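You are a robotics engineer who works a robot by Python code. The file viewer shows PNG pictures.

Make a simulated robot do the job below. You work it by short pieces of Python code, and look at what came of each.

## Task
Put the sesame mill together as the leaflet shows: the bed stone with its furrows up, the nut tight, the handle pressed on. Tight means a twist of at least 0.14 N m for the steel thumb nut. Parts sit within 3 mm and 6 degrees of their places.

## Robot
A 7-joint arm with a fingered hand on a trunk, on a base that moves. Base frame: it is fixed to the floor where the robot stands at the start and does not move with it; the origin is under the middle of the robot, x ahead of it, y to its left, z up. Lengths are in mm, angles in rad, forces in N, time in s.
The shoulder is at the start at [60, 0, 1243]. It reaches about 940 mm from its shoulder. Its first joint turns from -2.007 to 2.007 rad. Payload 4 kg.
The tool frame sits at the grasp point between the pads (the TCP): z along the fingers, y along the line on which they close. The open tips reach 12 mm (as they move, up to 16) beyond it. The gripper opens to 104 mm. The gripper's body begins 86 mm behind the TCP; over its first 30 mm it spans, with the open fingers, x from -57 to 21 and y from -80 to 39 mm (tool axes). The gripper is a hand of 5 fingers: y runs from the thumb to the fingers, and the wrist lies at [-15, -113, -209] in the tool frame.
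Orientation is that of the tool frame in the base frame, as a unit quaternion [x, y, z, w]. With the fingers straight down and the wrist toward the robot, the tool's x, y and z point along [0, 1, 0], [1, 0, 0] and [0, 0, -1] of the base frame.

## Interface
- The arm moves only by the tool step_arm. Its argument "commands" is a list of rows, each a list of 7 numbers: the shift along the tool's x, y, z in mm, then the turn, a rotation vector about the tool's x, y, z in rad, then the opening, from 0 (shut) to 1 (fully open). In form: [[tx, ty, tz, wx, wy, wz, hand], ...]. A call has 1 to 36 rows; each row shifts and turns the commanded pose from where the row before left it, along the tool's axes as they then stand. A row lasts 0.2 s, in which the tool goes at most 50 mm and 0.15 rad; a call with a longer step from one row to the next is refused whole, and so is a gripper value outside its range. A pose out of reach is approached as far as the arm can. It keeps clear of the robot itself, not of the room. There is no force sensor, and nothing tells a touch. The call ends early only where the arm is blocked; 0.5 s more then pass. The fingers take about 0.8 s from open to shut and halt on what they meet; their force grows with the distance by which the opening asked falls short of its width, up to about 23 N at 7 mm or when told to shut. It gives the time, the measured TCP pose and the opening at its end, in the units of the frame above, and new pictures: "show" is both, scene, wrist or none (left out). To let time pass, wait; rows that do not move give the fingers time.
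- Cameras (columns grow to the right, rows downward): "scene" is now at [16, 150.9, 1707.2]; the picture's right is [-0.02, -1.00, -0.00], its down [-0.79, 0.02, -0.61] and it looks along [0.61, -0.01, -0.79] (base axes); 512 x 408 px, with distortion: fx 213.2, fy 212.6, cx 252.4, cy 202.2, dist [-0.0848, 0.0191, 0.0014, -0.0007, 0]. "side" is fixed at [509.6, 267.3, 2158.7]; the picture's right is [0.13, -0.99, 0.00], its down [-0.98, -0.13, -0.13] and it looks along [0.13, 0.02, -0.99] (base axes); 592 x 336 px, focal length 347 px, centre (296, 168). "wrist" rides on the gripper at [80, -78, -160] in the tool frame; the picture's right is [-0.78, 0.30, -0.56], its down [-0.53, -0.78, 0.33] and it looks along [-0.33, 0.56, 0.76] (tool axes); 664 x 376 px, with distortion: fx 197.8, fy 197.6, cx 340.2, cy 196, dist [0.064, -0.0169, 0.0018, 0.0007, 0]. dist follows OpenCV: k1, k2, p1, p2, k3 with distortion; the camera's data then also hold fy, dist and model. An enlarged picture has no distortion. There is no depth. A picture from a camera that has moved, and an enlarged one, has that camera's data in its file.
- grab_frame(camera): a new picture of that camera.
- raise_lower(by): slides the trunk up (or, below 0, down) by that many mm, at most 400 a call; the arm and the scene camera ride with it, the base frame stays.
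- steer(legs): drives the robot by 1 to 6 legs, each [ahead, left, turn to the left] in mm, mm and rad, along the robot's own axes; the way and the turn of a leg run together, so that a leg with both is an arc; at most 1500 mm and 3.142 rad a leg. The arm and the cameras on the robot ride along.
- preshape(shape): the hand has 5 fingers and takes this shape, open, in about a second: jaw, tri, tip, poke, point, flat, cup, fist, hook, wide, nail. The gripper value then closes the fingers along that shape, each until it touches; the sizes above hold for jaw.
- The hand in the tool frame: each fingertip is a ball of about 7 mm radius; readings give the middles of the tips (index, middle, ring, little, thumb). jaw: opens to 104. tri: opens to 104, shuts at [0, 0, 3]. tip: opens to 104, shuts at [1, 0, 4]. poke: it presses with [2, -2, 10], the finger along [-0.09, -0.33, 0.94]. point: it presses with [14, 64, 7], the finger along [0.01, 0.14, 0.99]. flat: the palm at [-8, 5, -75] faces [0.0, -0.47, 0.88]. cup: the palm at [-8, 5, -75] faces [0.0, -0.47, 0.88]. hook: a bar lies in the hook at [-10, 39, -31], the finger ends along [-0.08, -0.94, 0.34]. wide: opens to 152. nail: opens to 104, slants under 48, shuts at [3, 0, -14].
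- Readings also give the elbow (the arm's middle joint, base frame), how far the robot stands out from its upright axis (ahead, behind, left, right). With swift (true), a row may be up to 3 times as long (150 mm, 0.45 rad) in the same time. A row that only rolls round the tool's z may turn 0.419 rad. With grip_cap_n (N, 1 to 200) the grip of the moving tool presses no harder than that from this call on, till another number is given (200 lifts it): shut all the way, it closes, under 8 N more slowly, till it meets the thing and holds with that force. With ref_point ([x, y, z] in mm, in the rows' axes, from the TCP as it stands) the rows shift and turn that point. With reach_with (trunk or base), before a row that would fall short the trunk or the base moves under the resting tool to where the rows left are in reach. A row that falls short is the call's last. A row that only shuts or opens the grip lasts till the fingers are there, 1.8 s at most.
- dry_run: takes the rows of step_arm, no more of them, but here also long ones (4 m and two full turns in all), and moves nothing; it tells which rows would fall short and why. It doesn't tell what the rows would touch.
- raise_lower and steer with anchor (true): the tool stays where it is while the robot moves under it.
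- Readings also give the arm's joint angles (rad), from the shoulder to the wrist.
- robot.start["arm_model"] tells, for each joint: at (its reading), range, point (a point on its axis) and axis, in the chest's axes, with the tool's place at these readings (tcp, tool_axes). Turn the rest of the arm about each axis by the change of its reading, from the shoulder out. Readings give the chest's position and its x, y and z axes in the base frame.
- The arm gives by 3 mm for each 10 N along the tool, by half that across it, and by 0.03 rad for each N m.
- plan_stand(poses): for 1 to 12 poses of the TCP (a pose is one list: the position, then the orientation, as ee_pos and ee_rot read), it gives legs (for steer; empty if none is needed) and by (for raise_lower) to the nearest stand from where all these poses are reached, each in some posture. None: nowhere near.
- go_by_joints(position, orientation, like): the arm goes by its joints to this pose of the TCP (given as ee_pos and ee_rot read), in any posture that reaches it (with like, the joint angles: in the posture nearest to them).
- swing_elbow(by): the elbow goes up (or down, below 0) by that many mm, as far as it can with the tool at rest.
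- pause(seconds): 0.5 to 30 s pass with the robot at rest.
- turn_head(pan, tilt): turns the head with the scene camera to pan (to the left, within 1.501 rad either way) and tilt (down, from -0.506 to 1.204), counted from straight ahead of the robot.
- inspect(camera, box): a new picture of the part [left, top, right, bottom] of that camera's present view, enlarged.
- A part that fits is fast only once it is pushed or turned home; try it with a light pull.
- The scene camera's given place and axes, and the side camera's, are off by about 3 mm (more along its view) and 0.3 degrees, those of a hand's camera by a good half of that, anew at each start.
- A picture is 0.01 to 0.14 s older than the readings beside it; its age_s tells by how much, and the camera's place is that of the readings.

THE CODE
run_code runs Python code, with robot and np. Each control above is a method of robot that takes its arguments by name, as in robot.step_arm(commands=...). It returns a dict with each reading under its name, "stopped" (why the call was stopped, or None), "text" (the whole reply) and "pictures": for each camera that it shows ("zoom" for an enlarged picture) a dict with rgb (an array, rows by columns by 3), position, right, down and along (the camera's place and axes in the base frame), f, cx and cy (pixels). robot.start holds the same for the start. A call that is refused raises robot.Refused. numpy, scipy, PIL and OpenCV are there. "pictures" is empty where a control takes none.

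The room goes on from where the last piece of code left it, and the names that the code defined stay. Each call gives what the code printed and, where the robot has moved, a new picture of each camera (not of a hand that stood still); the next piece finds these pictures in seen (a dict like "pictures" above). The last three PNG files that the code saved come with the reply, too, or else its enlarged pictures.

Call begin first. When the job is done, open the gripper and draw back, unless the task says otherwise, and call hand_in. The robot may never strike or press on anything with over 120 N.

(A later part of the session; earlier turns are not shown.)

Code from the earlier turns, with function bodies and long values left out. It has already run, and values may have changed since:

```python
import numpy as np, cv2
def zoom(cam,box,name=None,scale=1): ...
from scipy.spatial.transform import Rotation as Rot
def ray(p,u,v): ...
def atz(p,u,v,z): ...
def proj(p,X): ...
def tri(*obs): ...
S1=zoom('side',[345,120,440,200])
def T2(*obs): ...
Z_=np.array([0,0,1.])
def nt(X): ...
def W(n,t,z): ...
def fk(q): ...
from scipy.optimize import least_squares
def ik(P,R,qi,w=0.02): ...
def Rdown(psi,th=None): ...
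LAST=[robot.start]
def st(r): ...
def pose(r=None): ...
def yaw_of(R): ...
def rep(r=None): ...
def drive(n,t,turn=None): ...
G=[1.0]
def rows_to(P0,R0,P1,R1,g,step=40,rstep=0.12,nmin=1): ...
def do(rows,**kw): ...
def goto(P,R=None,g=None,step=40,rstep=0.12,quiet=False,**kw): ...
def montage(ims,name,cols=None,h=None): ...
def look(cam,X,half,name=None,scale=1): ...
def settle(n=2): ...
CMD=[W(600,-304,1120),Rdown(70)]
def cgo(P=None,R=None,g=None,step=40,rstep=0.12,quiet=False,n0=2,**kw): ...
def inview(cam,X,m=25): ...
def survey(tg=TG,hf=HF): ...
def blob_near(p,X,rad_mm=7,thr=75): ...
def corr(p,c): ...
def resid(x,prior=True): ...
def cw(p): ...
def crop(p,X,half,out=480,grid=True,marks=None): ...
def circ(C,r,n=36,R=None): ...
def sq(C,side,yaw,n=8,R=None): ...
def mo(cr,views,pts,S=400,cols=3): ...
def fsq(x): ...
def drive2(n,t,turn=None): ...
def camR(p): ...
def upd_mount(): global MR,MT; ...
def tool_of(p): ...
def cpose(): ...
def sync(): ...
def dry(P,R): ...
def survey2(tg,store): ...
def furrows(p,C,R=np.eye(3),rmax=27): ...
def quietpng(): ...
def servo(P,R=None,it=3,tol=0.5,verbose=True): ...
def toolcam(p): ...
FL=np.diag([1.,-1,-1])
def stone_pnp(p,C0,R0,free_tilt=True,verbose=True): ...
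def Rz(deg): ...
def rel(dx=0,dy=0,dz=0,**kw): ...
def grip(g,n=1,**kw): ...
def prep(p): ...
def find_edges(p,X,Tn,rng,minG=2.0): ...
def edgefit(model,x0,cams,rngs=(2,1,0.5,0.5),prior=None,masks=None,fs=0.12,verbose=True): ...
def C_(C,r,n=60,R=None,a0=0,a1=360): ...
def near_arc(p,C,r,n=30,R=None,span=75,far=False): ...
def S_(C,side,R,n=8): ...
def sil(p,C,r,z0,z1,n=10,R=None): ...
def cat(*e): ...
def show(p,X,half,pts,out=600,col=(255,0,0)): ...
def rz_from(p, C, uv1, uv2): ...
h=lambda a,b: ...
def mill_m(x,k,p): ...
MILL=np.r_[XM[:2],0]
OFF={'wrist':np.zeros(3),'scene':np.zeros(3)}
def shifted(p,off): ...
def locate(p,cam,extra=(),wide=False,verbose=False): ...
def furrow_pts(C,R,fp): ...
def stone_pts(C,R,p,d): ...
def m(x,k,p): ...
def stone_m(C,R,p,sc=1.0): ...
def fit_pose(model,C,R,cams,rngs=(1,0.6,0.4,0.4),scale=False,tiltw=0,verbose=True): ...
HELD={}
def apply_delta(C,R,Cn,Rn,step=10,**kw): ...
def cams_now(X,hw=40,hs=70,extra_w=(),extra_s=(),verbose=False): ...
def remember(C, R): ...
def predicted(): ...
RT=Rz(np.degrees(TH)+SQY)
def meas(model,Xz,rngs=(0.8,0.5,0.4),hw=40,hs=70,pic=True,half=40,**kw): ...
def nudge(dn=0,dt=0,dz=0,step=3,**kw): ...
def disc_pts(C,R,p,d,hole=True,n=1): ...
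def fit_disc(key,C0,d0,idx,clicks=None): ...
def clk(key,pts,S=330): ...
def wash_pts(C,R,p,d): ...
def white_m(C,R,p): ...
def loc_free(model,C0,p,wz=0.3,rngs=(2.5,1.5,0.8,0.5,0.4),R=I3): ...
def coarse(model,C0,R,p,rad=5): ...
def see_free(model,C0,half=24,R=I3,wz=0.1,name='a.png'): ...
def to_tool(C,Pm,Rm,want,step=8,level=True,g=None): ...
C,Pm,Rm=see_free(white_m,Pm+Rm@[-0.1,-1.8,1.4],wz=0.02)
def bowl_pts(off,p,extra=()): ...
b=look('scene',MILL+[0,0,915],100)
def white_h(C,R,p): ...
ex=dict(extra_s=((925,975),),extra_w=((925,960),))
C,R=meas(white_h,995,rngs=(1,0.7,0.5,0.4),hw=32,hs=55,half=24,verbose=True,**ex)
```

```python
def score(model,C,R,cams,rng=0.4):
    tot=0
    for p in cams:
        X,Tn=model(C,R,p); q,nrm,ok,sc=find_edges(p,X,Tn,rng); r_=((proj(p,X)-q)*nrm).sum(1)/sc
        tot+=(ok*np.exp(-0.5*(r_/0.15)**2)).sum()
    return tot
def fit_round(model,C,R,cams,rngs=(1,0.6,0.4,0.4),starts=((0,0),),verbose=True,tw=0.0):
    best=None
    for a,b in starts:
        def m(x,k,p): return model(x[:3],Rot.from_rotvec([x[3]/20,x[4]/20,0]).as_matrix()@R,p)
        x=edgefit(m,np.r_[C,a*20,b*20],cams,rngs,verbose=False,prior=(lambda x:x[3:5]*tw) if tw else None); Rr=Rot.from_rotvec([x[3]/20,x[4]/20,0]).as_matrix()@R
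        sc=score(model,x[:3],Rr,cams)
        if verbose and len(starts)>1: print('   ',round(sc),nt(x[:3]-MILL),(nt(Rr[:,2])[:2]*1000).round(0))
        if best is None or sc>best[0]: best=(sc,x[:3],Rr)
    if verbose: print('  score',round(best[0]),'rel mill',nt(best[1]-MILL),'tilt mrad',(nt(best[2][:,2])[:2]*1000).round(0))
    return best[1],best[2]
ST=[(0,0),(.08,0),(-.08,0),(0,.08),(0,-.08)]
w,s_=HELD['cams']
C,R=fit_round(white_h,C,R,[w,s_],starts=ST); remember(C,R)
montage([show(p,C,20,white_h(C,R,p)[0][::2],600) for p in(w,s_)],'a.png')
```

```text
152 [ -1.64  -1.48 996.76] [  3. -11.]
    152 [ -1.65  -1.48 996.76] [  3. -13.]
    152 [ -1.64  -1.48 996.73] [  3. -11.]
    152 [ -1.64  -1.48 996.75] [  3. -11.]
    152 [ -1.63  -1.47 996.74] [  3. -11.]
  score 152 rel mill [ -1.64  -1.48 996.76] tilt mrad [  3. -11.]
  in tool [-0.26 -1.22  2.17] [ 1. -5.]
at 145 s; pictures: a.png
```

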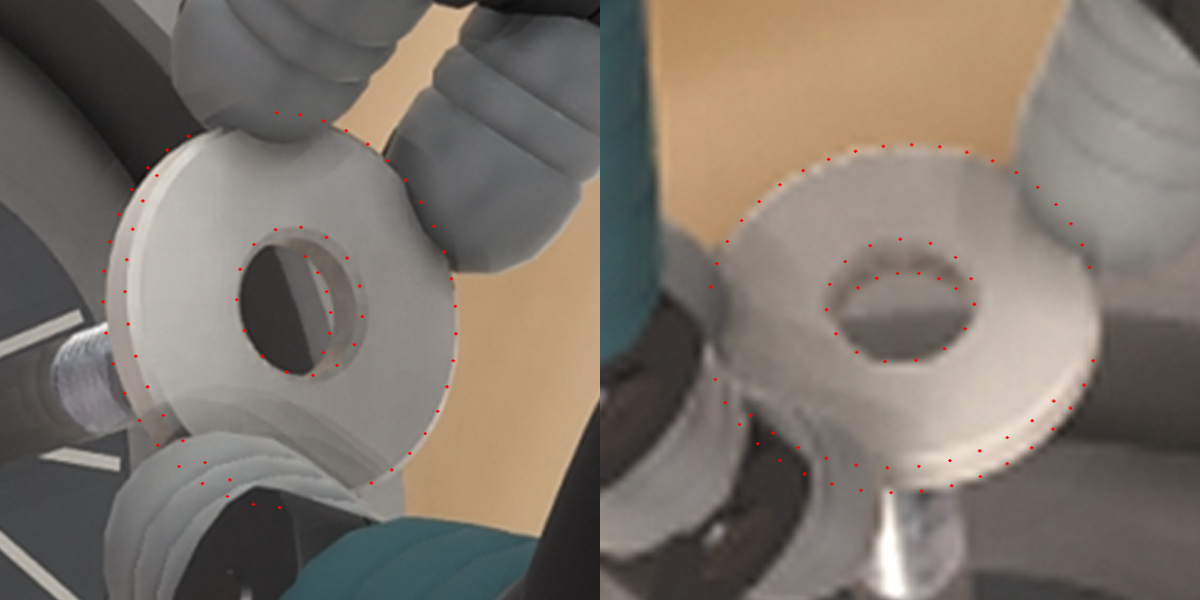

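```python
def white_h(C,R,p):
    z=R[:,2]
    return cat(near_arc(p,C-z*0.25,12.8,40,R,85,far=True),near_arc(p,C-z*3.4,13,36,R,80),near_arc(p,C-z*0.3,4.65,20,R,80),near_arc(p,C-z*0.6,13,24,R,55),near_arc(p,C-z*3.5,4.5,12,R,50,far=True))
def measr(model,Xz,rngs=(0.8,0.5,0.4),hw=32,hs=55,pic=True,half=22,starts=((0,0),),tw=0,**kw):
    w,s_=cams_now(MILL+[0,0,Xz],hw,hs,**kw); C,R=predicted()
    C,R=fit_round(model,C,R,[w,s_],rngs,starts,tw=tw); remember(C,R); HELD['cams']=(w,s_)
    if pic: montage([show(p,C,half,model(C,R,p)[0][::2],500) for p in(w,s_)],'a.png')
    else: quietpng()
    return C,R
def center(C,z,k=1.0,step=3):
    b=nt(C-MILL); return nudge(-b[0]*k,-b[1]*k,z-b[2],step=step)
center(C,987)
C,R=measr(white_h,986,**ex)
```

```text
t 147.3 tcp [ 627.72 -308.65  987.8 ] err [-2.3   0.62  0.56] roterr mrad [ 0. -3. -3.] w 17.9 
offs [0.29 0.59 0.55] [-1.71  1.57 -0.89] tcp [ -0.21   1.66 989.19] ee [ -0.66   2.1  987.8 ] cmd [  1.64   1.48 987.24]
  score 130 rel mill [  0.66   0.16 986.41] tilt mrad [ 14. -28.]
  in tool [-0.61 -1.64  2.78] [ -6. -25.]
at 147 s; pictures: scene, wrist, side, a.png
```

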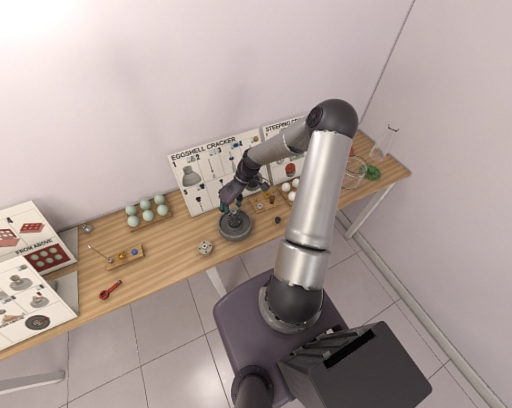

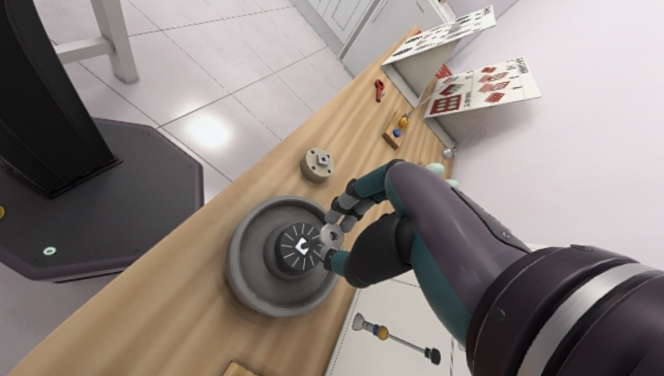

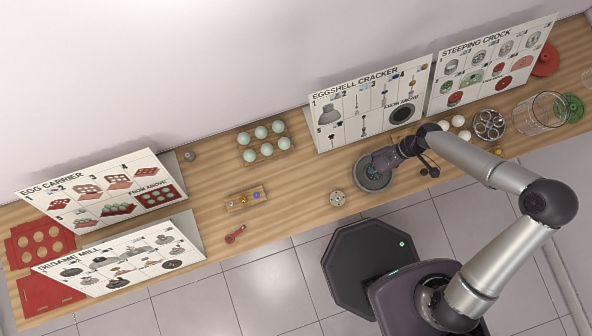

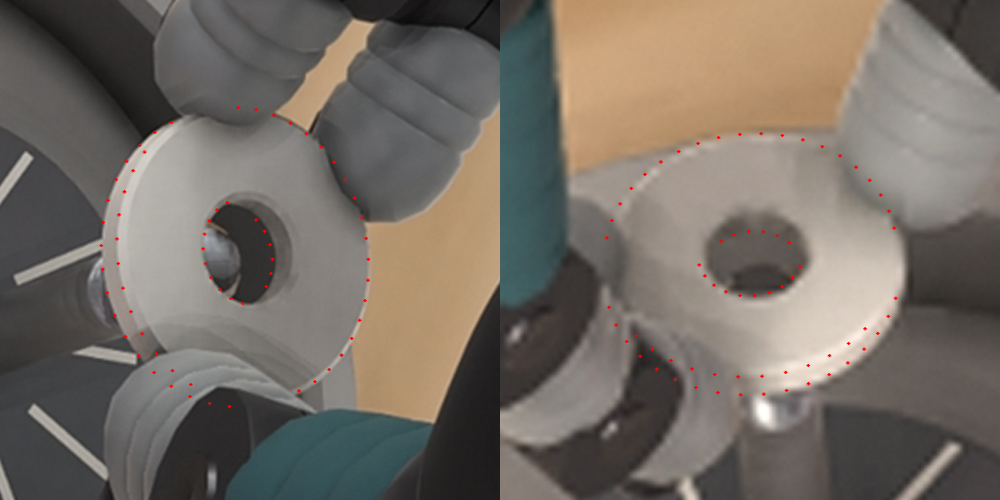

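```python
w,s_=HELD['cams']
C,R=fit_round(white_h,C+W(0,-0.6,0),R,[w,s_],(1.2,0.8,0.5,0.4)); remember(C,R)
center(C,985.0,step=1.5)
C,R=measr(white_h,984,rngs=(1.2,0.8,0.5,0.4),**ex); print(LAST[0]['fingertips'])
```

```text
score 130 rel mill [  0.62   0.13 986.48] tilt mrad [ 15. -30.]
  in tool [-0.56 -1.67  2.71] [ -7. -26.]
t 148.8 tcp [ 627.78 -310.35  988.1 ] err [-1.63 -0.95  2.33] roterr mrad [ 0. -3. -3.] w 2.6 
offs [-0.73  0.11  0.17] [-1.83  1.53 -0.77] tcp [ -0.67   0.67 987.7 ] ee [ -0.61   0.4  988.1 ] cmd [  1.02   1.35 985.77]
  score 64 rel mill [ -0.03  -1.35 985.62] tilt mrad [46. 61.]
  in tool [-0.29 -2.11  2.07] [-56.  57.]
[[8.2, 4.6, 4.0], [-9.4, 4.4, 3.0], [-25.2, -7.1, -58.4], [-35.7, -8.8, -65.0], [-0.4, -11.7, 3.2]]
at 149 s; pictures: scene, wrist, side, a.png
```

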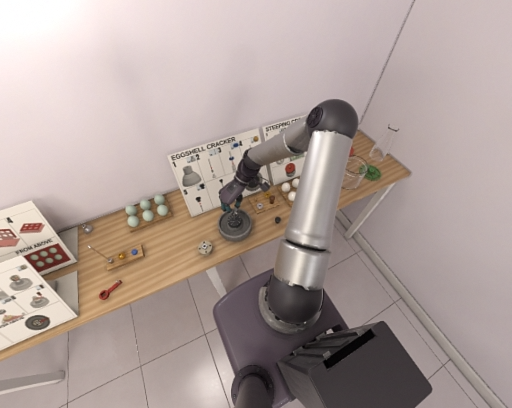

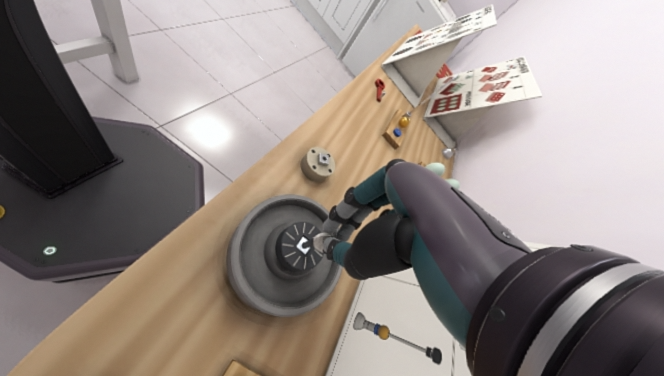

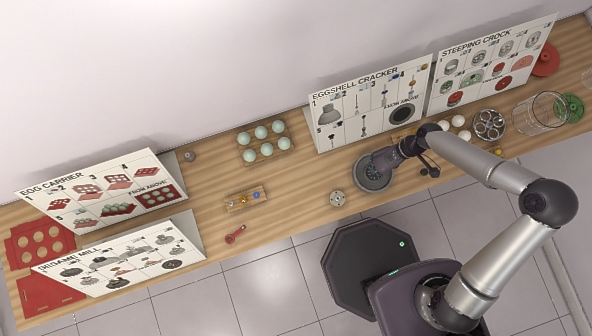

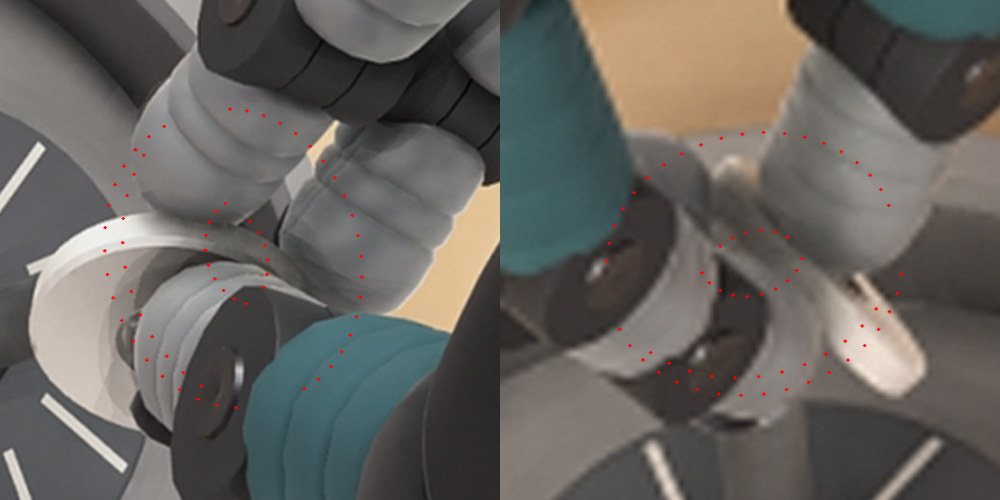

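```python
w,s_=cams_now(MILL+[0,0,982],30,50,**ex)
sd=look('side',MILL+[0,0,982],60)
sp=np.concatenate([C_(MILL+[0,0,980.6],3,16)[0],C_(MILL+[0,0,979],4,16)[0]])
montage([crop(w,MILL+[0,0,982],22,700)[0],crop(s_,MILL+[0,0,982],22,700)[0]],'a.png')
montage([show(w,MILL+[0,0,982],22,sp,500),show(s_,MILL+[0,0,982],22,sp,500),sd['rgb']],'b.png',3,500)
print(LAST[0]['fingertips'])
```

```text
offs [-0.73  0.11  0.17] [-1.84  1.54 -0.74] tcp [ -0.67   0.67 987.7 ] ee [ -0.61   0.4  988.1 ] cmd [  1.02   1.35 985.77]
[[8.2, 4.6, 4.0], [-9.4, 4.4, 3.0], [-25.2, -7.1, -58.4], [-35.7, -8.8, -65.0], [-0.4, -11.7, 3.2]]
at 149 s; pictures: a.png
```

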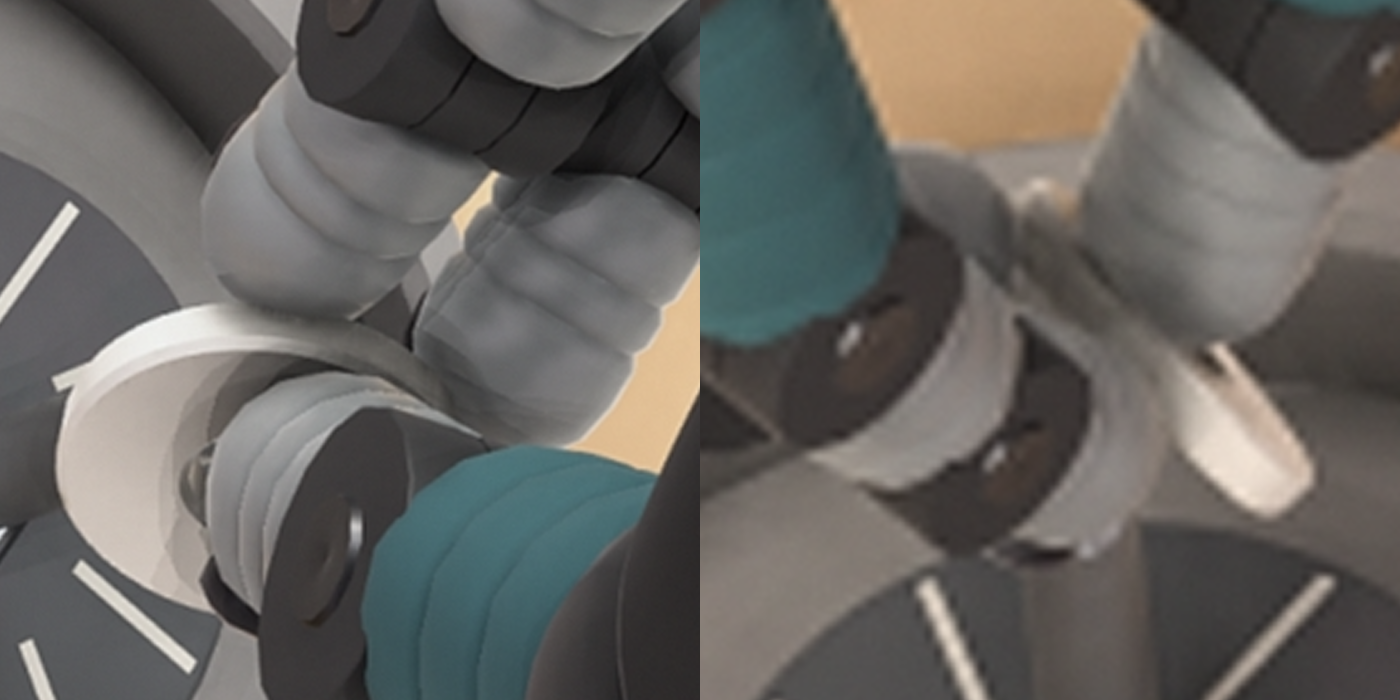

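```python
_,mw=crop(w,MILL+[0,0,982],22,700); _,ms=crop(s_,MILL+[0,0,982],22,700)
cl=[(w,mw(*a),0.0,12.5) for a in [(68,420),(90,388),(125,366),(170,353),(220,349),(280,356)]]+[(w,mw(*a),0.3,12.8) for a in [(57,450),(62,495),(85,540),(125,580),(170,603),(200,610)]]+[(w,mw(*a),3.5,13) for a in [(100,345),(150,315),(205,303),(270,312)]]
cl+=[(s_,ms(*a),0.2,12.8) for a in [(530,345),(570,400),(600,440),(612,472),(345,183)]]+[(s_,ms(*a),3.6,13) for a in [(470,438),(520,490),(568,517)]]
Pt,Rt_=HELD['P'],HELD['R']
def f(x):
    R=Rot.from_rotvec([x[3],x[4],0]).as_matrix(); out=[]
    for p,uv,dz,r_ in cl:
        q=proj(p,C_(x[:3]-R[:,2]*dz,r_,720,R)[0]); sc=p['f']/((x[:3]-p['position'])@p['along']); out.append(np.min(np.linalg.norm(q-uv,axis=1))/sc)
    return np.array(out)
res=[]
for ang in (0.7,1.0,1.3):
  for d in (0,-6):
    ax=np.cross([0,0,1],-Rt_[:,1])*ang
    s=least_squares(f,np.r_[MILL+[0,0,982]+Rt_[:,1]*d,ax[:2]],x_scale=[1,1,1,.05,.05],diff_step=None); res.append((s.cost,s.x)); 
res.sort(key=lambda a:a[0])
for c_,x in res[:4]:
    R=Rot.from_rotvec([x[3],x[4],0]).as_matrix(); print(round(c_,2),nt(x[:3]-MILL),nt(R[:,2]),'tool',Rt_.T@(x[:3]-Pt),Rt_.T@R[:,2])
x=res[0][1]; Cx=x[:3]; Rx=Rot.from_rotvec([x[3],x[4],0]).as_matrix()
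pts=[(np.concatenate([C_(Cx,12.6,40,Rx)[0],C_(Cx,4.8,20,Rx)[0]]),(255,0,0)),(np.concatenate([C_(Cx-4*Rx[:,2],12.6,40,Rx)[0],C_(Cx-4*Rx[:,2],4.8,20,Rx)[0]]),(0,0,255)),(sp,(0,255,0))]
montage([show(w,MILL+[0,0,982],22,pts,600),show(s_,MILL+[0,0,982],22,pts,600)],'c.png')
print('spindle tip in washer frame',Rx.T@(MILL+[0,0,980.6]-Cx))
```

```text
0.69 [  1.07  -9.22 977.23] [ 0.12 -0.91  0.4 ] tool [ -0.01 -10.09  10.43] [ 0.04 -0.91 -0.4 ]
0.69 [  1.07  -9.22 977.23] [ 0.12 -0.91  0.4 ] tool [ -0.01 -10.09  10.43] [ 0.04 -0.91 -0.4 ]
0.69 [  1.11  -9.19 977.28] [ 0.12 -0.91  0.4 ] tool [ -0.06 -10.07  10.37] [ 0.04 -0.91 -0.4 ]
0.69 [  1.12  -9.2  977.28] [ 0.12 -0.91  0.4 ] tool [ -0.06 -10.08  10.37] [ 0.04 -0.91 -0.4 ]
spindle tip in washer frame [-3.66  5.73 -7.16]
at 149 s; pictures: c.png
```

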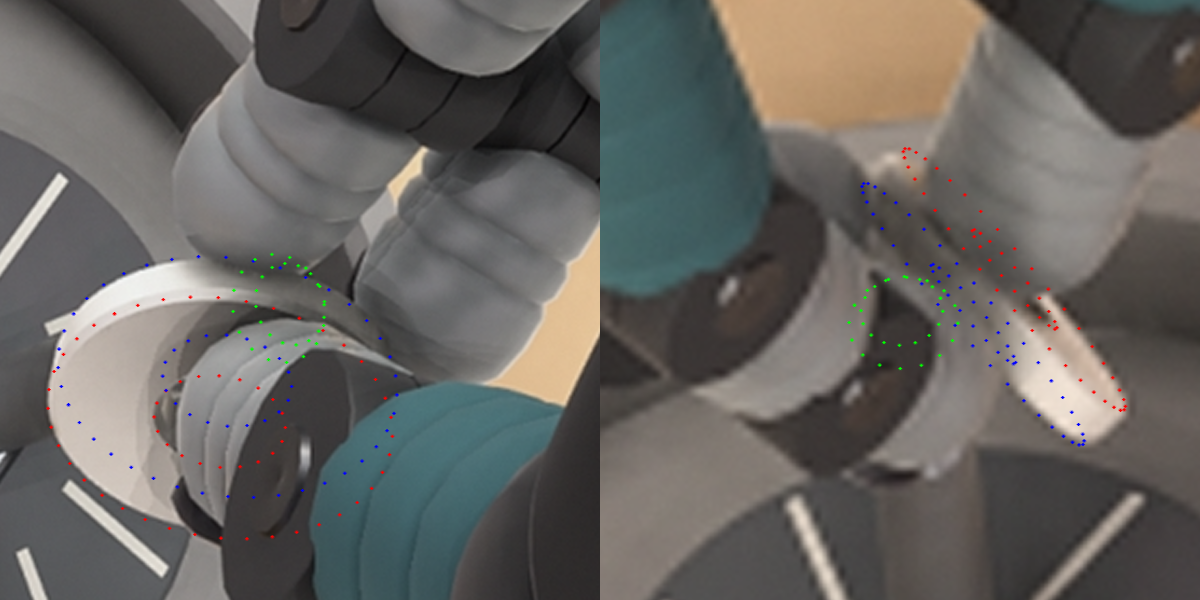

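```python
Cx_t=Rt_.T@(Cx-Pt); nx_t=Rt_.T@Rx[:,2]
def chest(r=None):
    r=r or LAST[0]; return np.array(r['chest position']),np.array(r['chest axes']).T
def sim_path(poses):
    cp,cR=chest(); q=np.array(LAST[0]['joint angles'])
    for P,R in poses:
        q,e=ik(cR.T@(P-cp),cR.T@R,q); pts=fk(q)[2]; print(q,round(e,1),'elbow',nt(cp+cR@pts[3]).round(0),'wrist',nt(cp+cR@pts[5]).round(0))
print(LAST[0]['joint angles'],LAST[0]['chest axes'])
ax=np.cross(Rx[:,2],Z_); ang=np.arccos(Rx[2,2]); ax/=np.linalg.norm(ax); print(nt(ax),np.degrees(ang))
def tip_path(ang,dyaw,n=9):
    out=[]
    for k in range(n+1):
        f_=k/n; R=Rz(dyaw*f_)@Rot.from_rotvec(ax*ang*f_).as_matrix()@CMD[1]; Cc=Cx+(CMD[0]-Pt)+[0,0,23]+f_*(np.r_[(MILL-Cx)[:2],0])
        out.append((Cc-R@Cx_t,R))
    return out
for dy in (0,40):
    print('dyaw',dy); pp=tip_path(np.radians(78),dy); sim_path(pp)
    rows=[];P0,R0=CMD
    for P,R in pp: rows+=rows_to(P0,R0,P,R,0,50,0.4); P0,R0=P,R
    print(robot.dry_run(commands=rows)['text'])
```

```text
[0.717, 0.92, 0.595, 1.71, 0.155, 0.908, -2.115] [[0.8968, 0.4425, -0.0015], [-0.4425, 0.8968, 0.0003], [0.0015, 0.0004, 1.0]]
[-0.99 -0.13  0.  ] 66.49677534708023
dyaw 0
[ 0.72  0.88  0.61  1.7   0.16  0.96 -2.1 ] 0.0 elbow [ 424. -471. 1465.] wrist [ 665. -420. 1217.]
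[ 0.62  0.8   0.55  1.75  0.1   0.86 -1.99] 0.0 elbow [ 427. -440. 1485.] wrist [ 660. -385. 1230.]
[ 0.49  0.74  0.48  1.79  0.02  0.78 -1.87] 0.0 elbow [ 430. -405. 1500.] wrist [ 656. -348. 1238.]
[ 0.34  0.7   0.38  1.82 -0.08  0.72 -1.71] 0.0 elbow [ 434. -368. 1510.] wrist [ 651. -311. 1241.]
[ 0.17  0.68  0.27  1.84 -0.19  0.68 -1.54] 0.0 elbow [ 439. -329. 1514.] wrist [ 646. -274. 1237.]
[-0.02  0.68  0.15  1.84 -0.32  0.67 -1.35] 0.0 elbow [ 443. -290. 1513.] wrist [ 641. -238. 1229.]
[-0.19  0.72  0.03  1.84 -0.44  0.69 -1.17] 0.0 elbow [ 447. -250. 1506.] wrist [ 636. -203. 1215.]
[-0.35  0.77 -0.07  1.82 -0.54  0.73 -1.  ] 0.0 elbow [ 451. -211. 1493.] wrist [ 632. -171. 1196.]
[-0.48  0.84 -0.15  1.78 -0.61  0.79 -0.87] 0.0 elbow [ 454. -174. 1475.] wrist [ 628. -142. 1173.]
[-0.58  0.93 -0.21  1.74 -0.67  0.87 -0.76] 0.0 elbow [ 456. -140. 1451.] wrist [ 625. -117. 1146.]
every row is in reach
fingertips at the last pose, as now bent (base frame): [[689.0, 3.0, 988.0], [702.0, 13.0, 987.0], [683.0, 71.0, 1010.0], [689.0, 82.0, 1012.0], [696.0, 7.0, 1003.0]]
dyaw 40
[ 0.72  0.88  0.61  1.7   0.16  0.96 -2.1 ] 0.0 elbow [ 424. -471. 1465.] wrist [ 665. -420. 1217.]
[ 0.61  0.81  0.56  1.73  0.07  0.9  -2.03] 0.0 elbow [ 429. -440. 1482.] wrist [ 665. -382. 1230.]
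[ 0.5   0.76  0.5   1.78 -0.03  0.84 -1.96] 0.0 elbow [ 433. -408. 1496.] wrist [ 660. -344. 1238.]
[ 0.37  0.71  0.43  1.83 -0.15  0.76 -1.87] 0.0 elbow [ 434. -376. 1508.] wrist [ 649. -307. 1241.]
[ 0.22  0.67  0.35  1.88 -0.29  0.68 -1.76] 0.0 elbow [ 433. -341. 1517.] wrist [ 632. -271. 1237.]
[ 0.05  0.64  0.23  1.95 -0.44  0.6  -1.62] 0.0 elbow [ 431. -304. 1522.] wrist [ 611. -239. 1229.]
[-0.16  0.64  0.07  2.01 -0.63  0.51 -1.42] 0.0 elbow [ 428. -261. 1523.] wrist [ 586. -212. 1215.]
[-0.41  0.67 -0.13  2.08 -0.85  0.41 -1.17] 0.0 elbow [ 420. -206. 1517.] wrist [ 559. -190. 1196.]
[-0.74  0.76 -0.41  2.13 -1.08  0.29 -0.86] 0.0 elbow [ 401. -131. 1495.] wrist [ 530. -175. 1173.]
[-0.84  0.85 -0.45  2.18 -1.61  0.36 -0.28] 0.0 elbow [ 397.  -96. 1472.] wrist [ 502. -165. 1146.]
every row is in reach
fingertips at the last pose, as now bent (base frame): [[690.0, -5.0, 988.0], [693.0, 11.0, 987.0], [642.0, 43.0, 1010.0], [639.0, 56.0, 1012.0], [693.0, 3.0, 1003.0]]
at 149 s; pictures: scene, wrist, side
```

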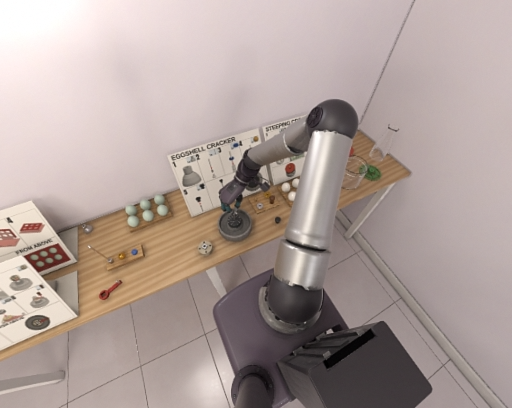

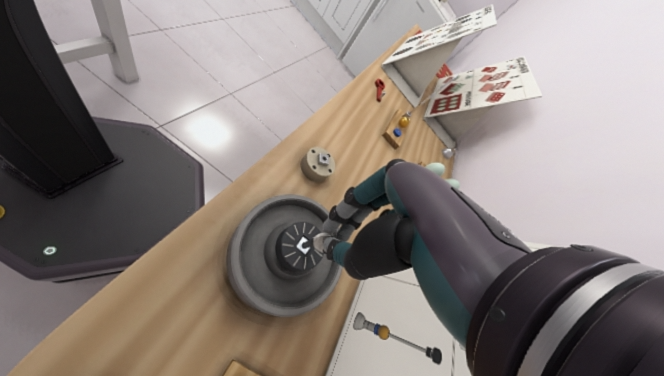

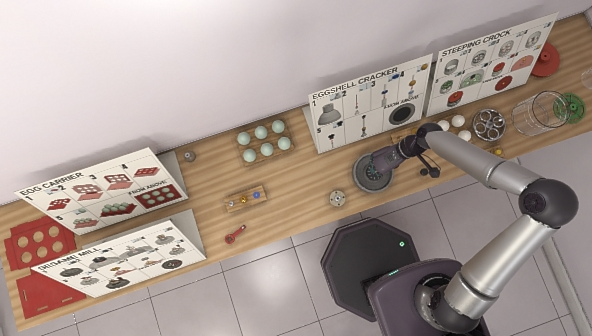

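```python
def path(poses,g=None,n0=1,step=50,rstep=0.15,**kw):
    g=G[0] if g is None else g; rows=[];P0,R0=CMD
    for P,R in poses: rows+=rows_to(P0,R0,P,R,g,step,rstep); P0,R0=P,R
    r=do(rows+[[0,0,0,0,0,0,g]]*n0,**kw); CMD[0],CMD[1]=P0.copy(),R0.copy()
    Pm,Rm=pose(); print('t',r['t'],'tcp',nt(Pm),'err',nt(Pm-P0),'w',r['width'],r['fingertips'][0],r['fingertips'][1],r['fingertips'][4],r['stopped'] or '')
    return r
y_=CMD[1][:,1]
path([(CMD[0]-4*y_+[0,0,3],CMD[1]),(CMD[0]-5*y_+[0,0,12],CMD[1]),(CMD[0]-3*y_+[0,0,24],CMD[1])],grip_cap_n=3)
w,s_=cams_now(MILL+[0,0,1003],30,50,**ex)
Cx=HELD['P']+HELD['R']@Cx_t; Rx=HELD['R']@Rt_.T@Rx
def ring(C,R,ro=12.6): return [(np.concatenate([C_(C,ro,30,R)[0],C_(C,4.8,14,R)[0]]),(255,0,0)),(np.concatenate([C_(C-4*R[:,2],ro,30,R)[0],C_(C-4*R[:,2],4.8,14,R)[0]]),(0,0,255))]
montage([show(p,Cx,22,ring(Cx,Rx),700) for p in(w,s_)],'a.png')
```

```text
t 150.1 tcp [ 629.08 -312.   1010.4 ] err [-0.85  0.36  0.65] w 0.3 [9.0, 3.7, 4.6] [-8.8, 4.8, 4.4] [-0.3, -12.3, 2.1] 
offs [-0.48  1.31 -0.37] [-1.63  1.49 -0.84] tcp [   0.06   -1.85 1011.69] ee [   0.7    -1.25 1010.4 ] cmd [   1.54   -1.61 1009.75]
at 150 s; pictures: scene, wrist, side, a.png
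```

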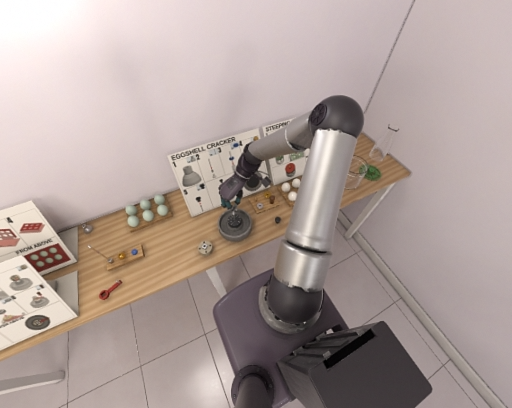

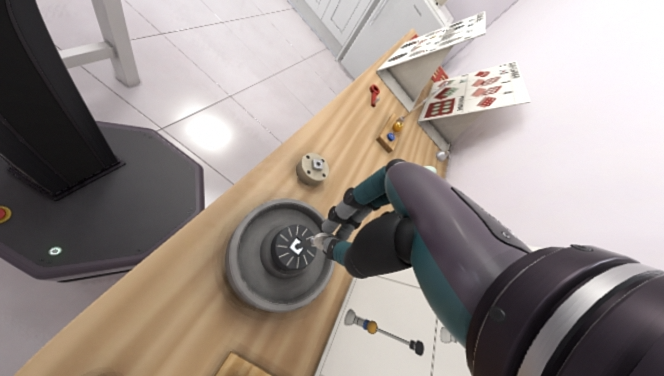

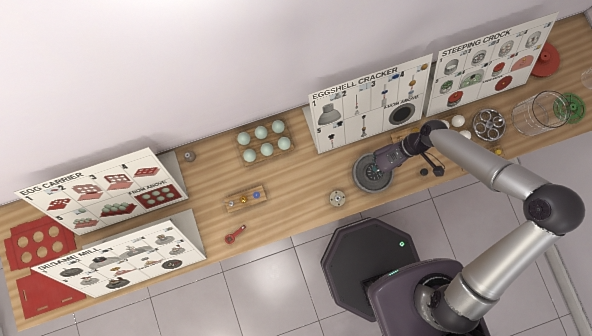

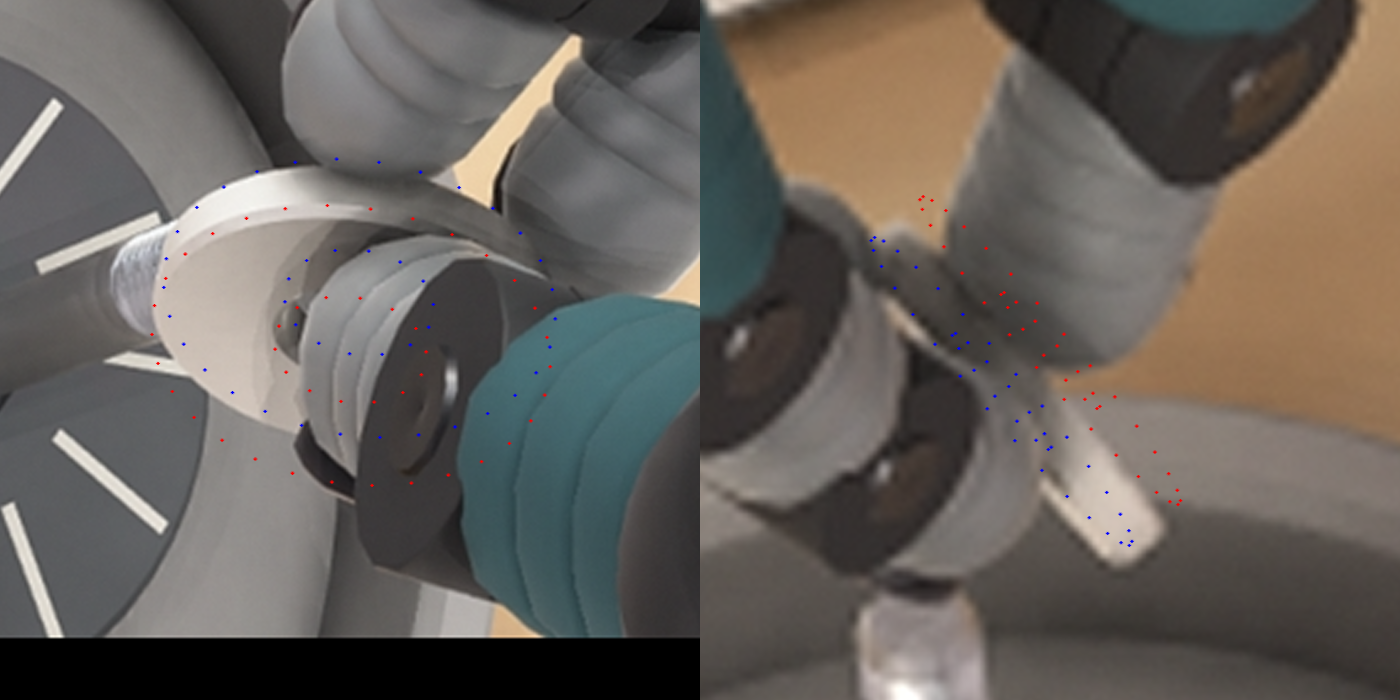

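```python
_,mw=crop(w,Cx,22,700); _,ms=crop(s_,Cx,22,700)
cl=[(w,mw(*a),0.0,12.5) for a in [(200,243),(250,224),(320,215),(390,224)]]+[(w,mw(*a),0.3,12.8) for a in [(156,300),(170,345),(200,382),(250,415),(295,431)]]+[(w,mw(*a),3.5,13) for a in [(185,210),(235,180),(300,164),(460,195)]]
cl+=[(s_,ms(*a),0.2,12.8) for a in [(370,390),(430,470),(466,525),(200,221)]]+[(s_,ms(*a),3.7,12.8) for a in [(345,487),(385,540),(415,568),(186,310)]]
Pt,Rt_=HELD['P'],HELD['R']; res=[]
for ang in (1.2,1.4,1.55):
    ax=np.cross([0,0,1],-Rt_[:,1])*ang
    s=least_squares(f,np.r_[Cx,ax[:2]],x_scale=[1,1,1,.05,.05]); res.append((s.cost,s.x))
res.sort(key=lambda a:a[0])
for c_,x in res:
    R=Rot.from_rotvec([x[3],x[4],0]).as_matrix(); print(round(c_,2),nt(x[:3]-MILL),nt(R[:,2]),'tool',Rt_.T@(x[:3]-Pt),Rt_.T@R[:,2])
x=res[0][1]; C1=x[:3]; R1=Rot.from_rotvec([x[3],x[4],0]).as_matrix()
montage([show(p,Cx,22,ring(C1,R1),600) for p in(w,s_)],'a.png')
```

```text
0.55 [   1.71  -10.36 1000.12] [ 0.22 -0.94  0.26] tool [-0.2  -8.74 11.51] [-0.05 -0.96 -0.27]
0.55 [   1.73  -10.31 1000.02] [ 0.22 -0.94  0.26] tool [-0.23 -8.69 11.61] [-0.06 -0.96 -0.27]
0.55 [   1.69  -10.37 1000.08] [ 0.22 -0.94  0.26] tool [-0.18 -8.75 11.55] [-0.05 -0.96 -0.27]
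at 150 s; pictures: a.png
```

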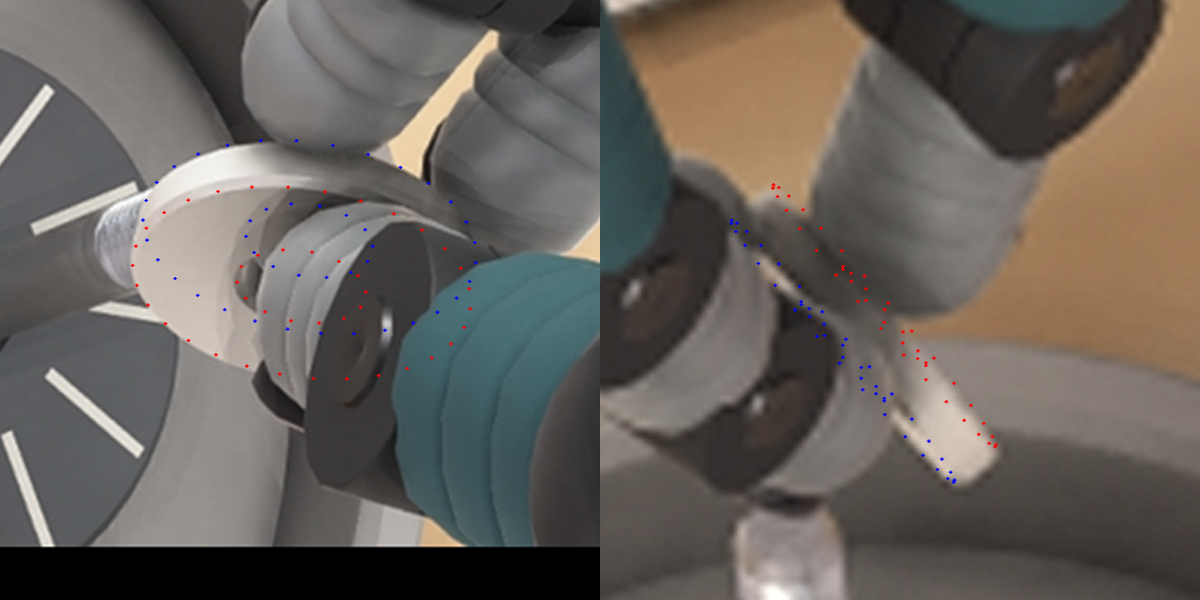

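```python
remember(C1,R1)
ax=np.cross(R1[:,2],Z_); ang=np.arccos(R1[2,2]); ax/=np.linalg.norm(ax)
pp=[]; n=10; off=CMD[0]-HELD['P']
for k in range(1,n+1):
    f_=k/n; dR=Rot.from_rotvec(ax*ang*f_).as_matrix(); Cc=C1+f_*(MILL+[0,0,1001]-C1)+[0,0,5*np.sin(np.pi*f_)]
    pp.append((Cc+dR@(HELD['P']-C1)+off,dR@CMD[1]))
path(pp,n0=2)
print(LAST[0]['joint angles'],LAST[0]['elbow'])
a=cw(look('wrist',MILL+[0,0,895],90)); ow=locate(a,'wrist',((925,975),),verbose=True)
w0=look('wrist',MILL+[0,0,995],30); Pm,Rm=tool_of(w0); HELD['P']=Pm-ow; HELD['R']=Rm; w=shifted(cw(w0),ow)
C,R=predicted(); print(nt(ow),nt(C-MILL),nt(R[:,2]))
s_=shifted(look('scene',C,50),OFF['scene']); sd=look('side',C,60)
montage([show(w,C,22,ring(C,R),600),show(s_,C,30,ring(C,R),600),sd['rgb']],'a.png',3,500)
```

```text
in tool [-0.2  -8.74 11.51] [ -52. -962.]
t 153.5 tcp [ 625.52 -295.96  994.2 ] err [-1.63  1.4   0.49] w 0.3 [9.0, 3.7, 4.6] [-8.8, 4.8, 4.4] [-0.3, -12.3, 2.1] 
[-0.667, 0.862, -0.305, 1.869, -0.696, 0.681, -0.71] [441.0, 74.3, 1469.0]
  edges 304 inl 266 med 0.067
[-1.28  1.68 -3.24] [   0.06   -0.38 1001.43] [0. 0. 1.]
at 154 s; pictures: scene, wrist, side
```

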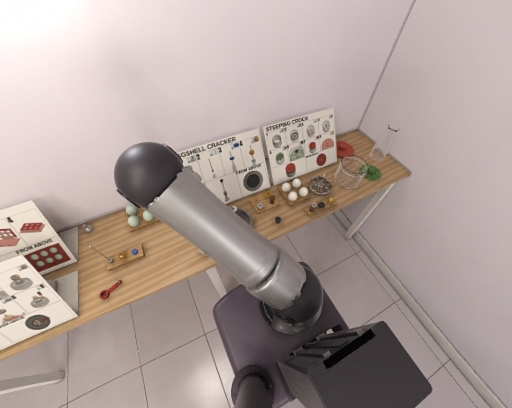

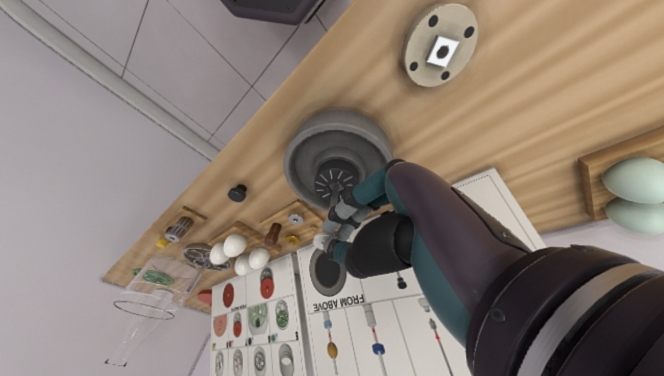

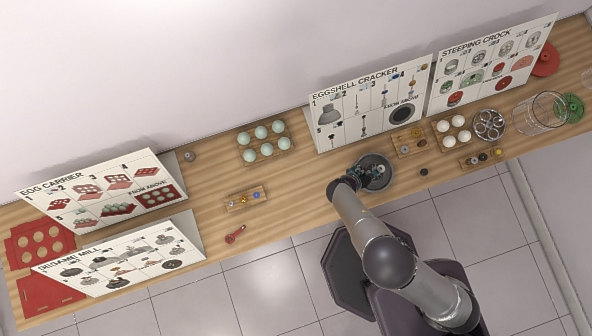

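```python
sd=look('side',C,50)
montage([show(w,C,22,ring(C,R)+[(sp,(0,255,0))],700),show(sd,C,40,ring(C,R),700)],'a.png')
```

```text
at 154 s; pictures: a.png
```

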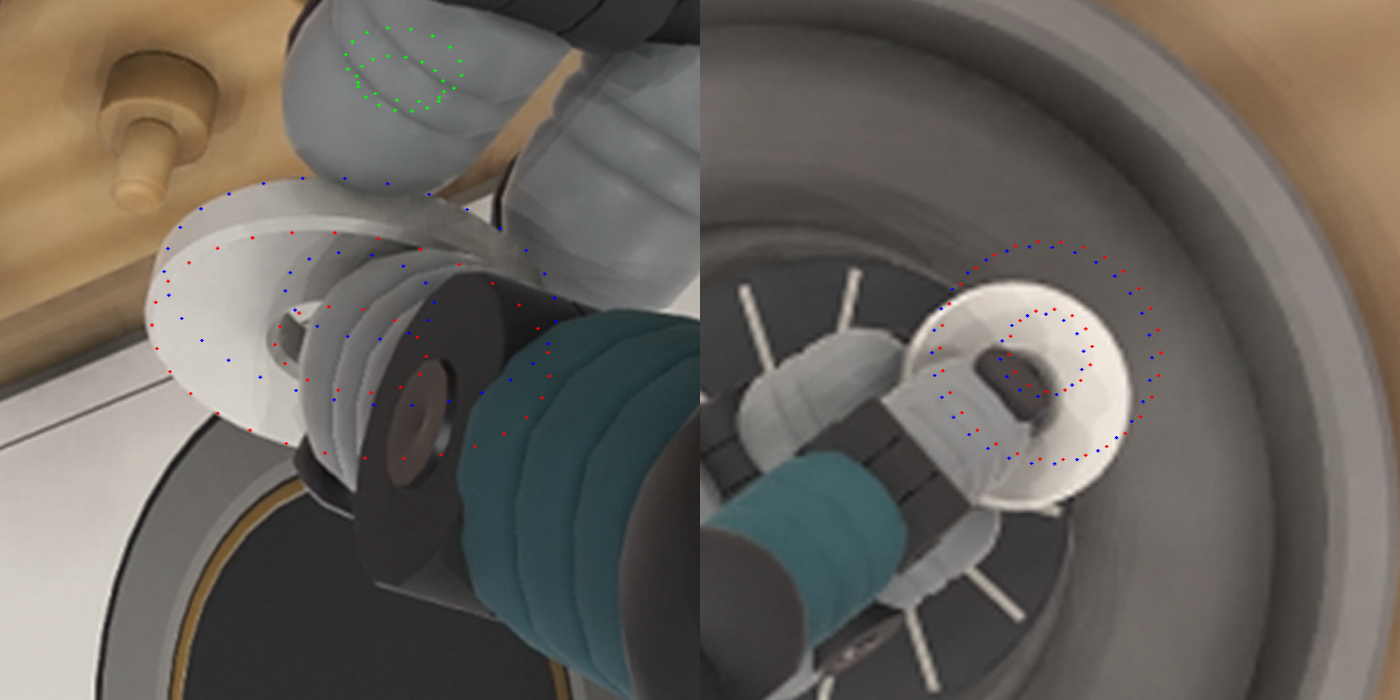

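```python
OFF['side']=W(-3.5,6.5,0)
o=locate(S1,'side',('tip',),wide=True,verbose=True); print(nt(o))
p=shifted(S1,o)
im1=show(p,MILL+[0,0,970],20,np.concatenate([sp,S_(MILL+[0,0,916.3],15.8,RT,6)[0]]),500)
o2=locate(look('side',MILL+[0,0,900],90),'side',(),verbose=True); print(nt(o2))
sd2=shifted(sd,o)
def white_top(C,R,p):
    if p['position'][2]>2000: return cat(C_(C-R[:,2]*0.5,12.9,60,R),C_(C-R[:,2]*1.0,4.6,20,R))
    z=R[:,2]
    return cat(near_arc(p,C-z*0.25,12.8,40,R,85,far=True),near_arc(p,C-z*3.4,13,36,R,80),near_arc(p,C-z*0.3,12.7,24,R,70))
C2,R2=fit_round(white_top,C,R,[w,sd2],(1.5,1,0.6,0.4,0.4)); 
montage([im1,show(w,C,18,ring(C2,R2),500),show(sd2,C,18,ring(C2,R2),500)],'a.png')
print(HELD['R'].T@(C2-HELD['P']))
```

```text
edges 315 inl 230 med 0.127
[-2.45  5.47 -4.77]
  edges 275 inl 244 med 0.064
[-2.71  5.36 -4.43]
  score 69 rel mill [   0.32   -1.03 1000.97] tilt mrad [-14.  12.]
[-0.3  -8.47 12.3 ]
at 154 s; pictures: a.png
```

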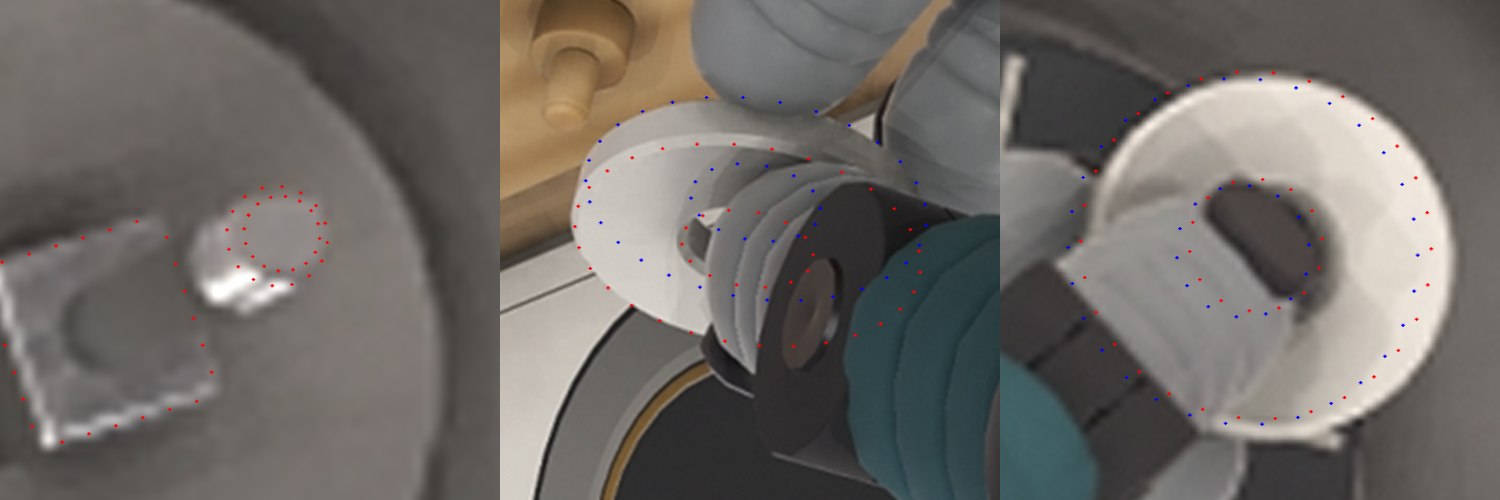

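```python
x=edgefit(lambda x,k,p:C_(MILL+[x[0],x[1],979.6],3.7,24,None,-150,60),[0,0],[p],rngs=(0.8,0.6,0.5)); print('tip offset in side',nt(np.r_[x,0])); TIPO=np.r_[x,0]
def side_fit(C,sd2,r=12.9):
    x=edgefit(lambda x,k,p:C_(np.r_[x[:2],C[2]-0.5],x[2],60),np.r_[C[:2],r],[sd2],rngs=(2.0,1.2,0.7,0.5),prior=lambda x:np.array([x[2]-r])*0.3); print('   r',x[2]); return np.r_[x[:2],C[2]]
def both(C,R,w,sd2):
    Cw_,Rw_=fit_round(white_top,C,R,[w],(1,0.6,0.4,0.4),tw=0.3)
    Cs=side_fit(Cw_+W(0,-1,0),sd2)
    X,e=tri((w,*proj(w,Cw_)),(sd2,*proj(sd2,Cs))); print('both',nt(X-MILL),e); return X,Rw_,Cs
C3,R3,Cs=both(C2,R2,w,sd2)
montage([show(w,C,18,ring(C3,R3),500),show(sd2,C,18,ring(C3,R3),500)],'a.png')
```

```text
edges 24 inl 13 med 0.220
tip offset in side [0.04 0.32 0.  ]
  score 52 rel mill [  -3.21    3.53 1004.87] tilt mrad [ -6. -19.]
  edges 32 inl 17 med 0.221
   r 12.809518244678895
both [  -2.72    2.42 1004.23] [0.38, 0.38]
at 154 s; pictures: a.png
```

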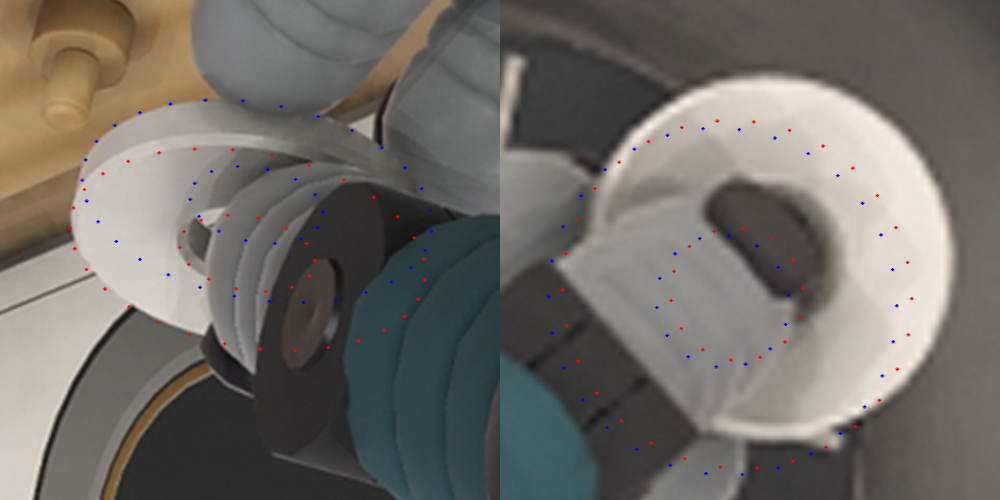

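```python
def side_center(sd2,C,r=13,thr=165):
    g=sd2['rgb'].astype(float); m=(g.min(2)>thr).astype(np.uint8); n,lab,stt,cen=cv2.connectedComponentsWithStats(m); i=1+np.argmax(stt[1:,4])
    cn=max(cv2.findContours((lab==i).astype(np.uint8),0,1)[0],key=len)[:,0]; X=np.array([atz(sd2,u,v,C[2]-0.5) for u,v in cn])
    s=least_squares(lambda x:np.hypot(*(X[:,:2]-x).T)-(r-0.2),C[:2]+W(0,-1.5,0)[:2],loss='cauchy',f_scale=0.2)
    x=edgefit(lambda x,k,p:C_(np.r_[x[:2],C[2]-0.5],x[2],60),np.r_[s.x,r],[sd2],rngs=(0.5,0.4)); print('   r',x[2]); return np.r_[x[:2],C[2]]
Cs=side_center(sd2,C)
C3,e=tri((w,*proj(w,C)),(sd2,*proj(sd2,Cs))); print(nt(Cs-MILL),nt(C3-MILL),e)
montage([show(w,C,18,ring(C3,R),500),show(sd2,C,18,ring(C3,R),500)],'a.png')
```

```text
edges 52 inl 48 med 0.074
   r 13.143944592592227
[  -0.8    -1.63 1001.43] [  -0.29   -1.1  1001.42] [0.75, 0.75]
at 154 s; pictures: a.png
```

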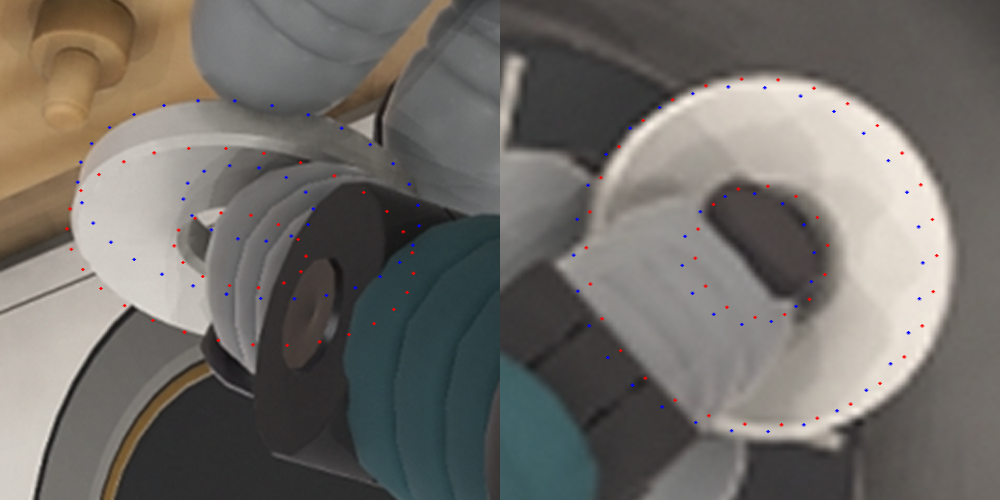

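```python
path([(CMD[0]+W(0.85,1.9,-3),CMD[1]),(CMD[0]+W(0.85,1.9,-13.5),CMD[1])],n0=2)
def tipped_meas():
    a=cw(look('wrist',MILL+[0,0,895],90)); ow=locate(a,'wrist',((925,975),),verbose=True)
    w0=look('wrist',MILL+[0,0,985],30); Pm,Rm=tool_of(w0); HELD['P']=Pm-ow; HELD['R']=Rm; w=shifted(cw(w0),ow)
    C,R=predicted(); sd2=shifted(look('side',C,50),o+TIPO); Cs=side_center(sd2,C)
    print('ow',nt(ow),'wrist',nt(C-MILL),'side',nt(Cs-MILL))
    montage([show(w,C,22,ring(C,R)+[(sp,(0,255,0))],600),show(sd2,C,18,ring(Cs,R)+[(sp,(0,255,0))],600)],'a.png')
    return C,R,Cs
C,R,Cs=tipped_meas()
```

```text
t 154.4 tcp [ 625.24 -295.15  981.7 ] err [-2.75  0.3   1.49] w 0.3 [9.0, 3.7, 4.6] [-8.8, 4.8, 4.4] [-0.3, -12.3, 2.1] 
  edges 301 inl 260 med 0.072
  edges 53 inl 50 med 0.059
   r 13.145821095102479
ow [-0.24  1.81 -2.17] wrist [  0.8    0.47 988.55] side [ -0.07  -1.03 988.55]
at 154 s; pictures: scene, wrist, side, a.png
```

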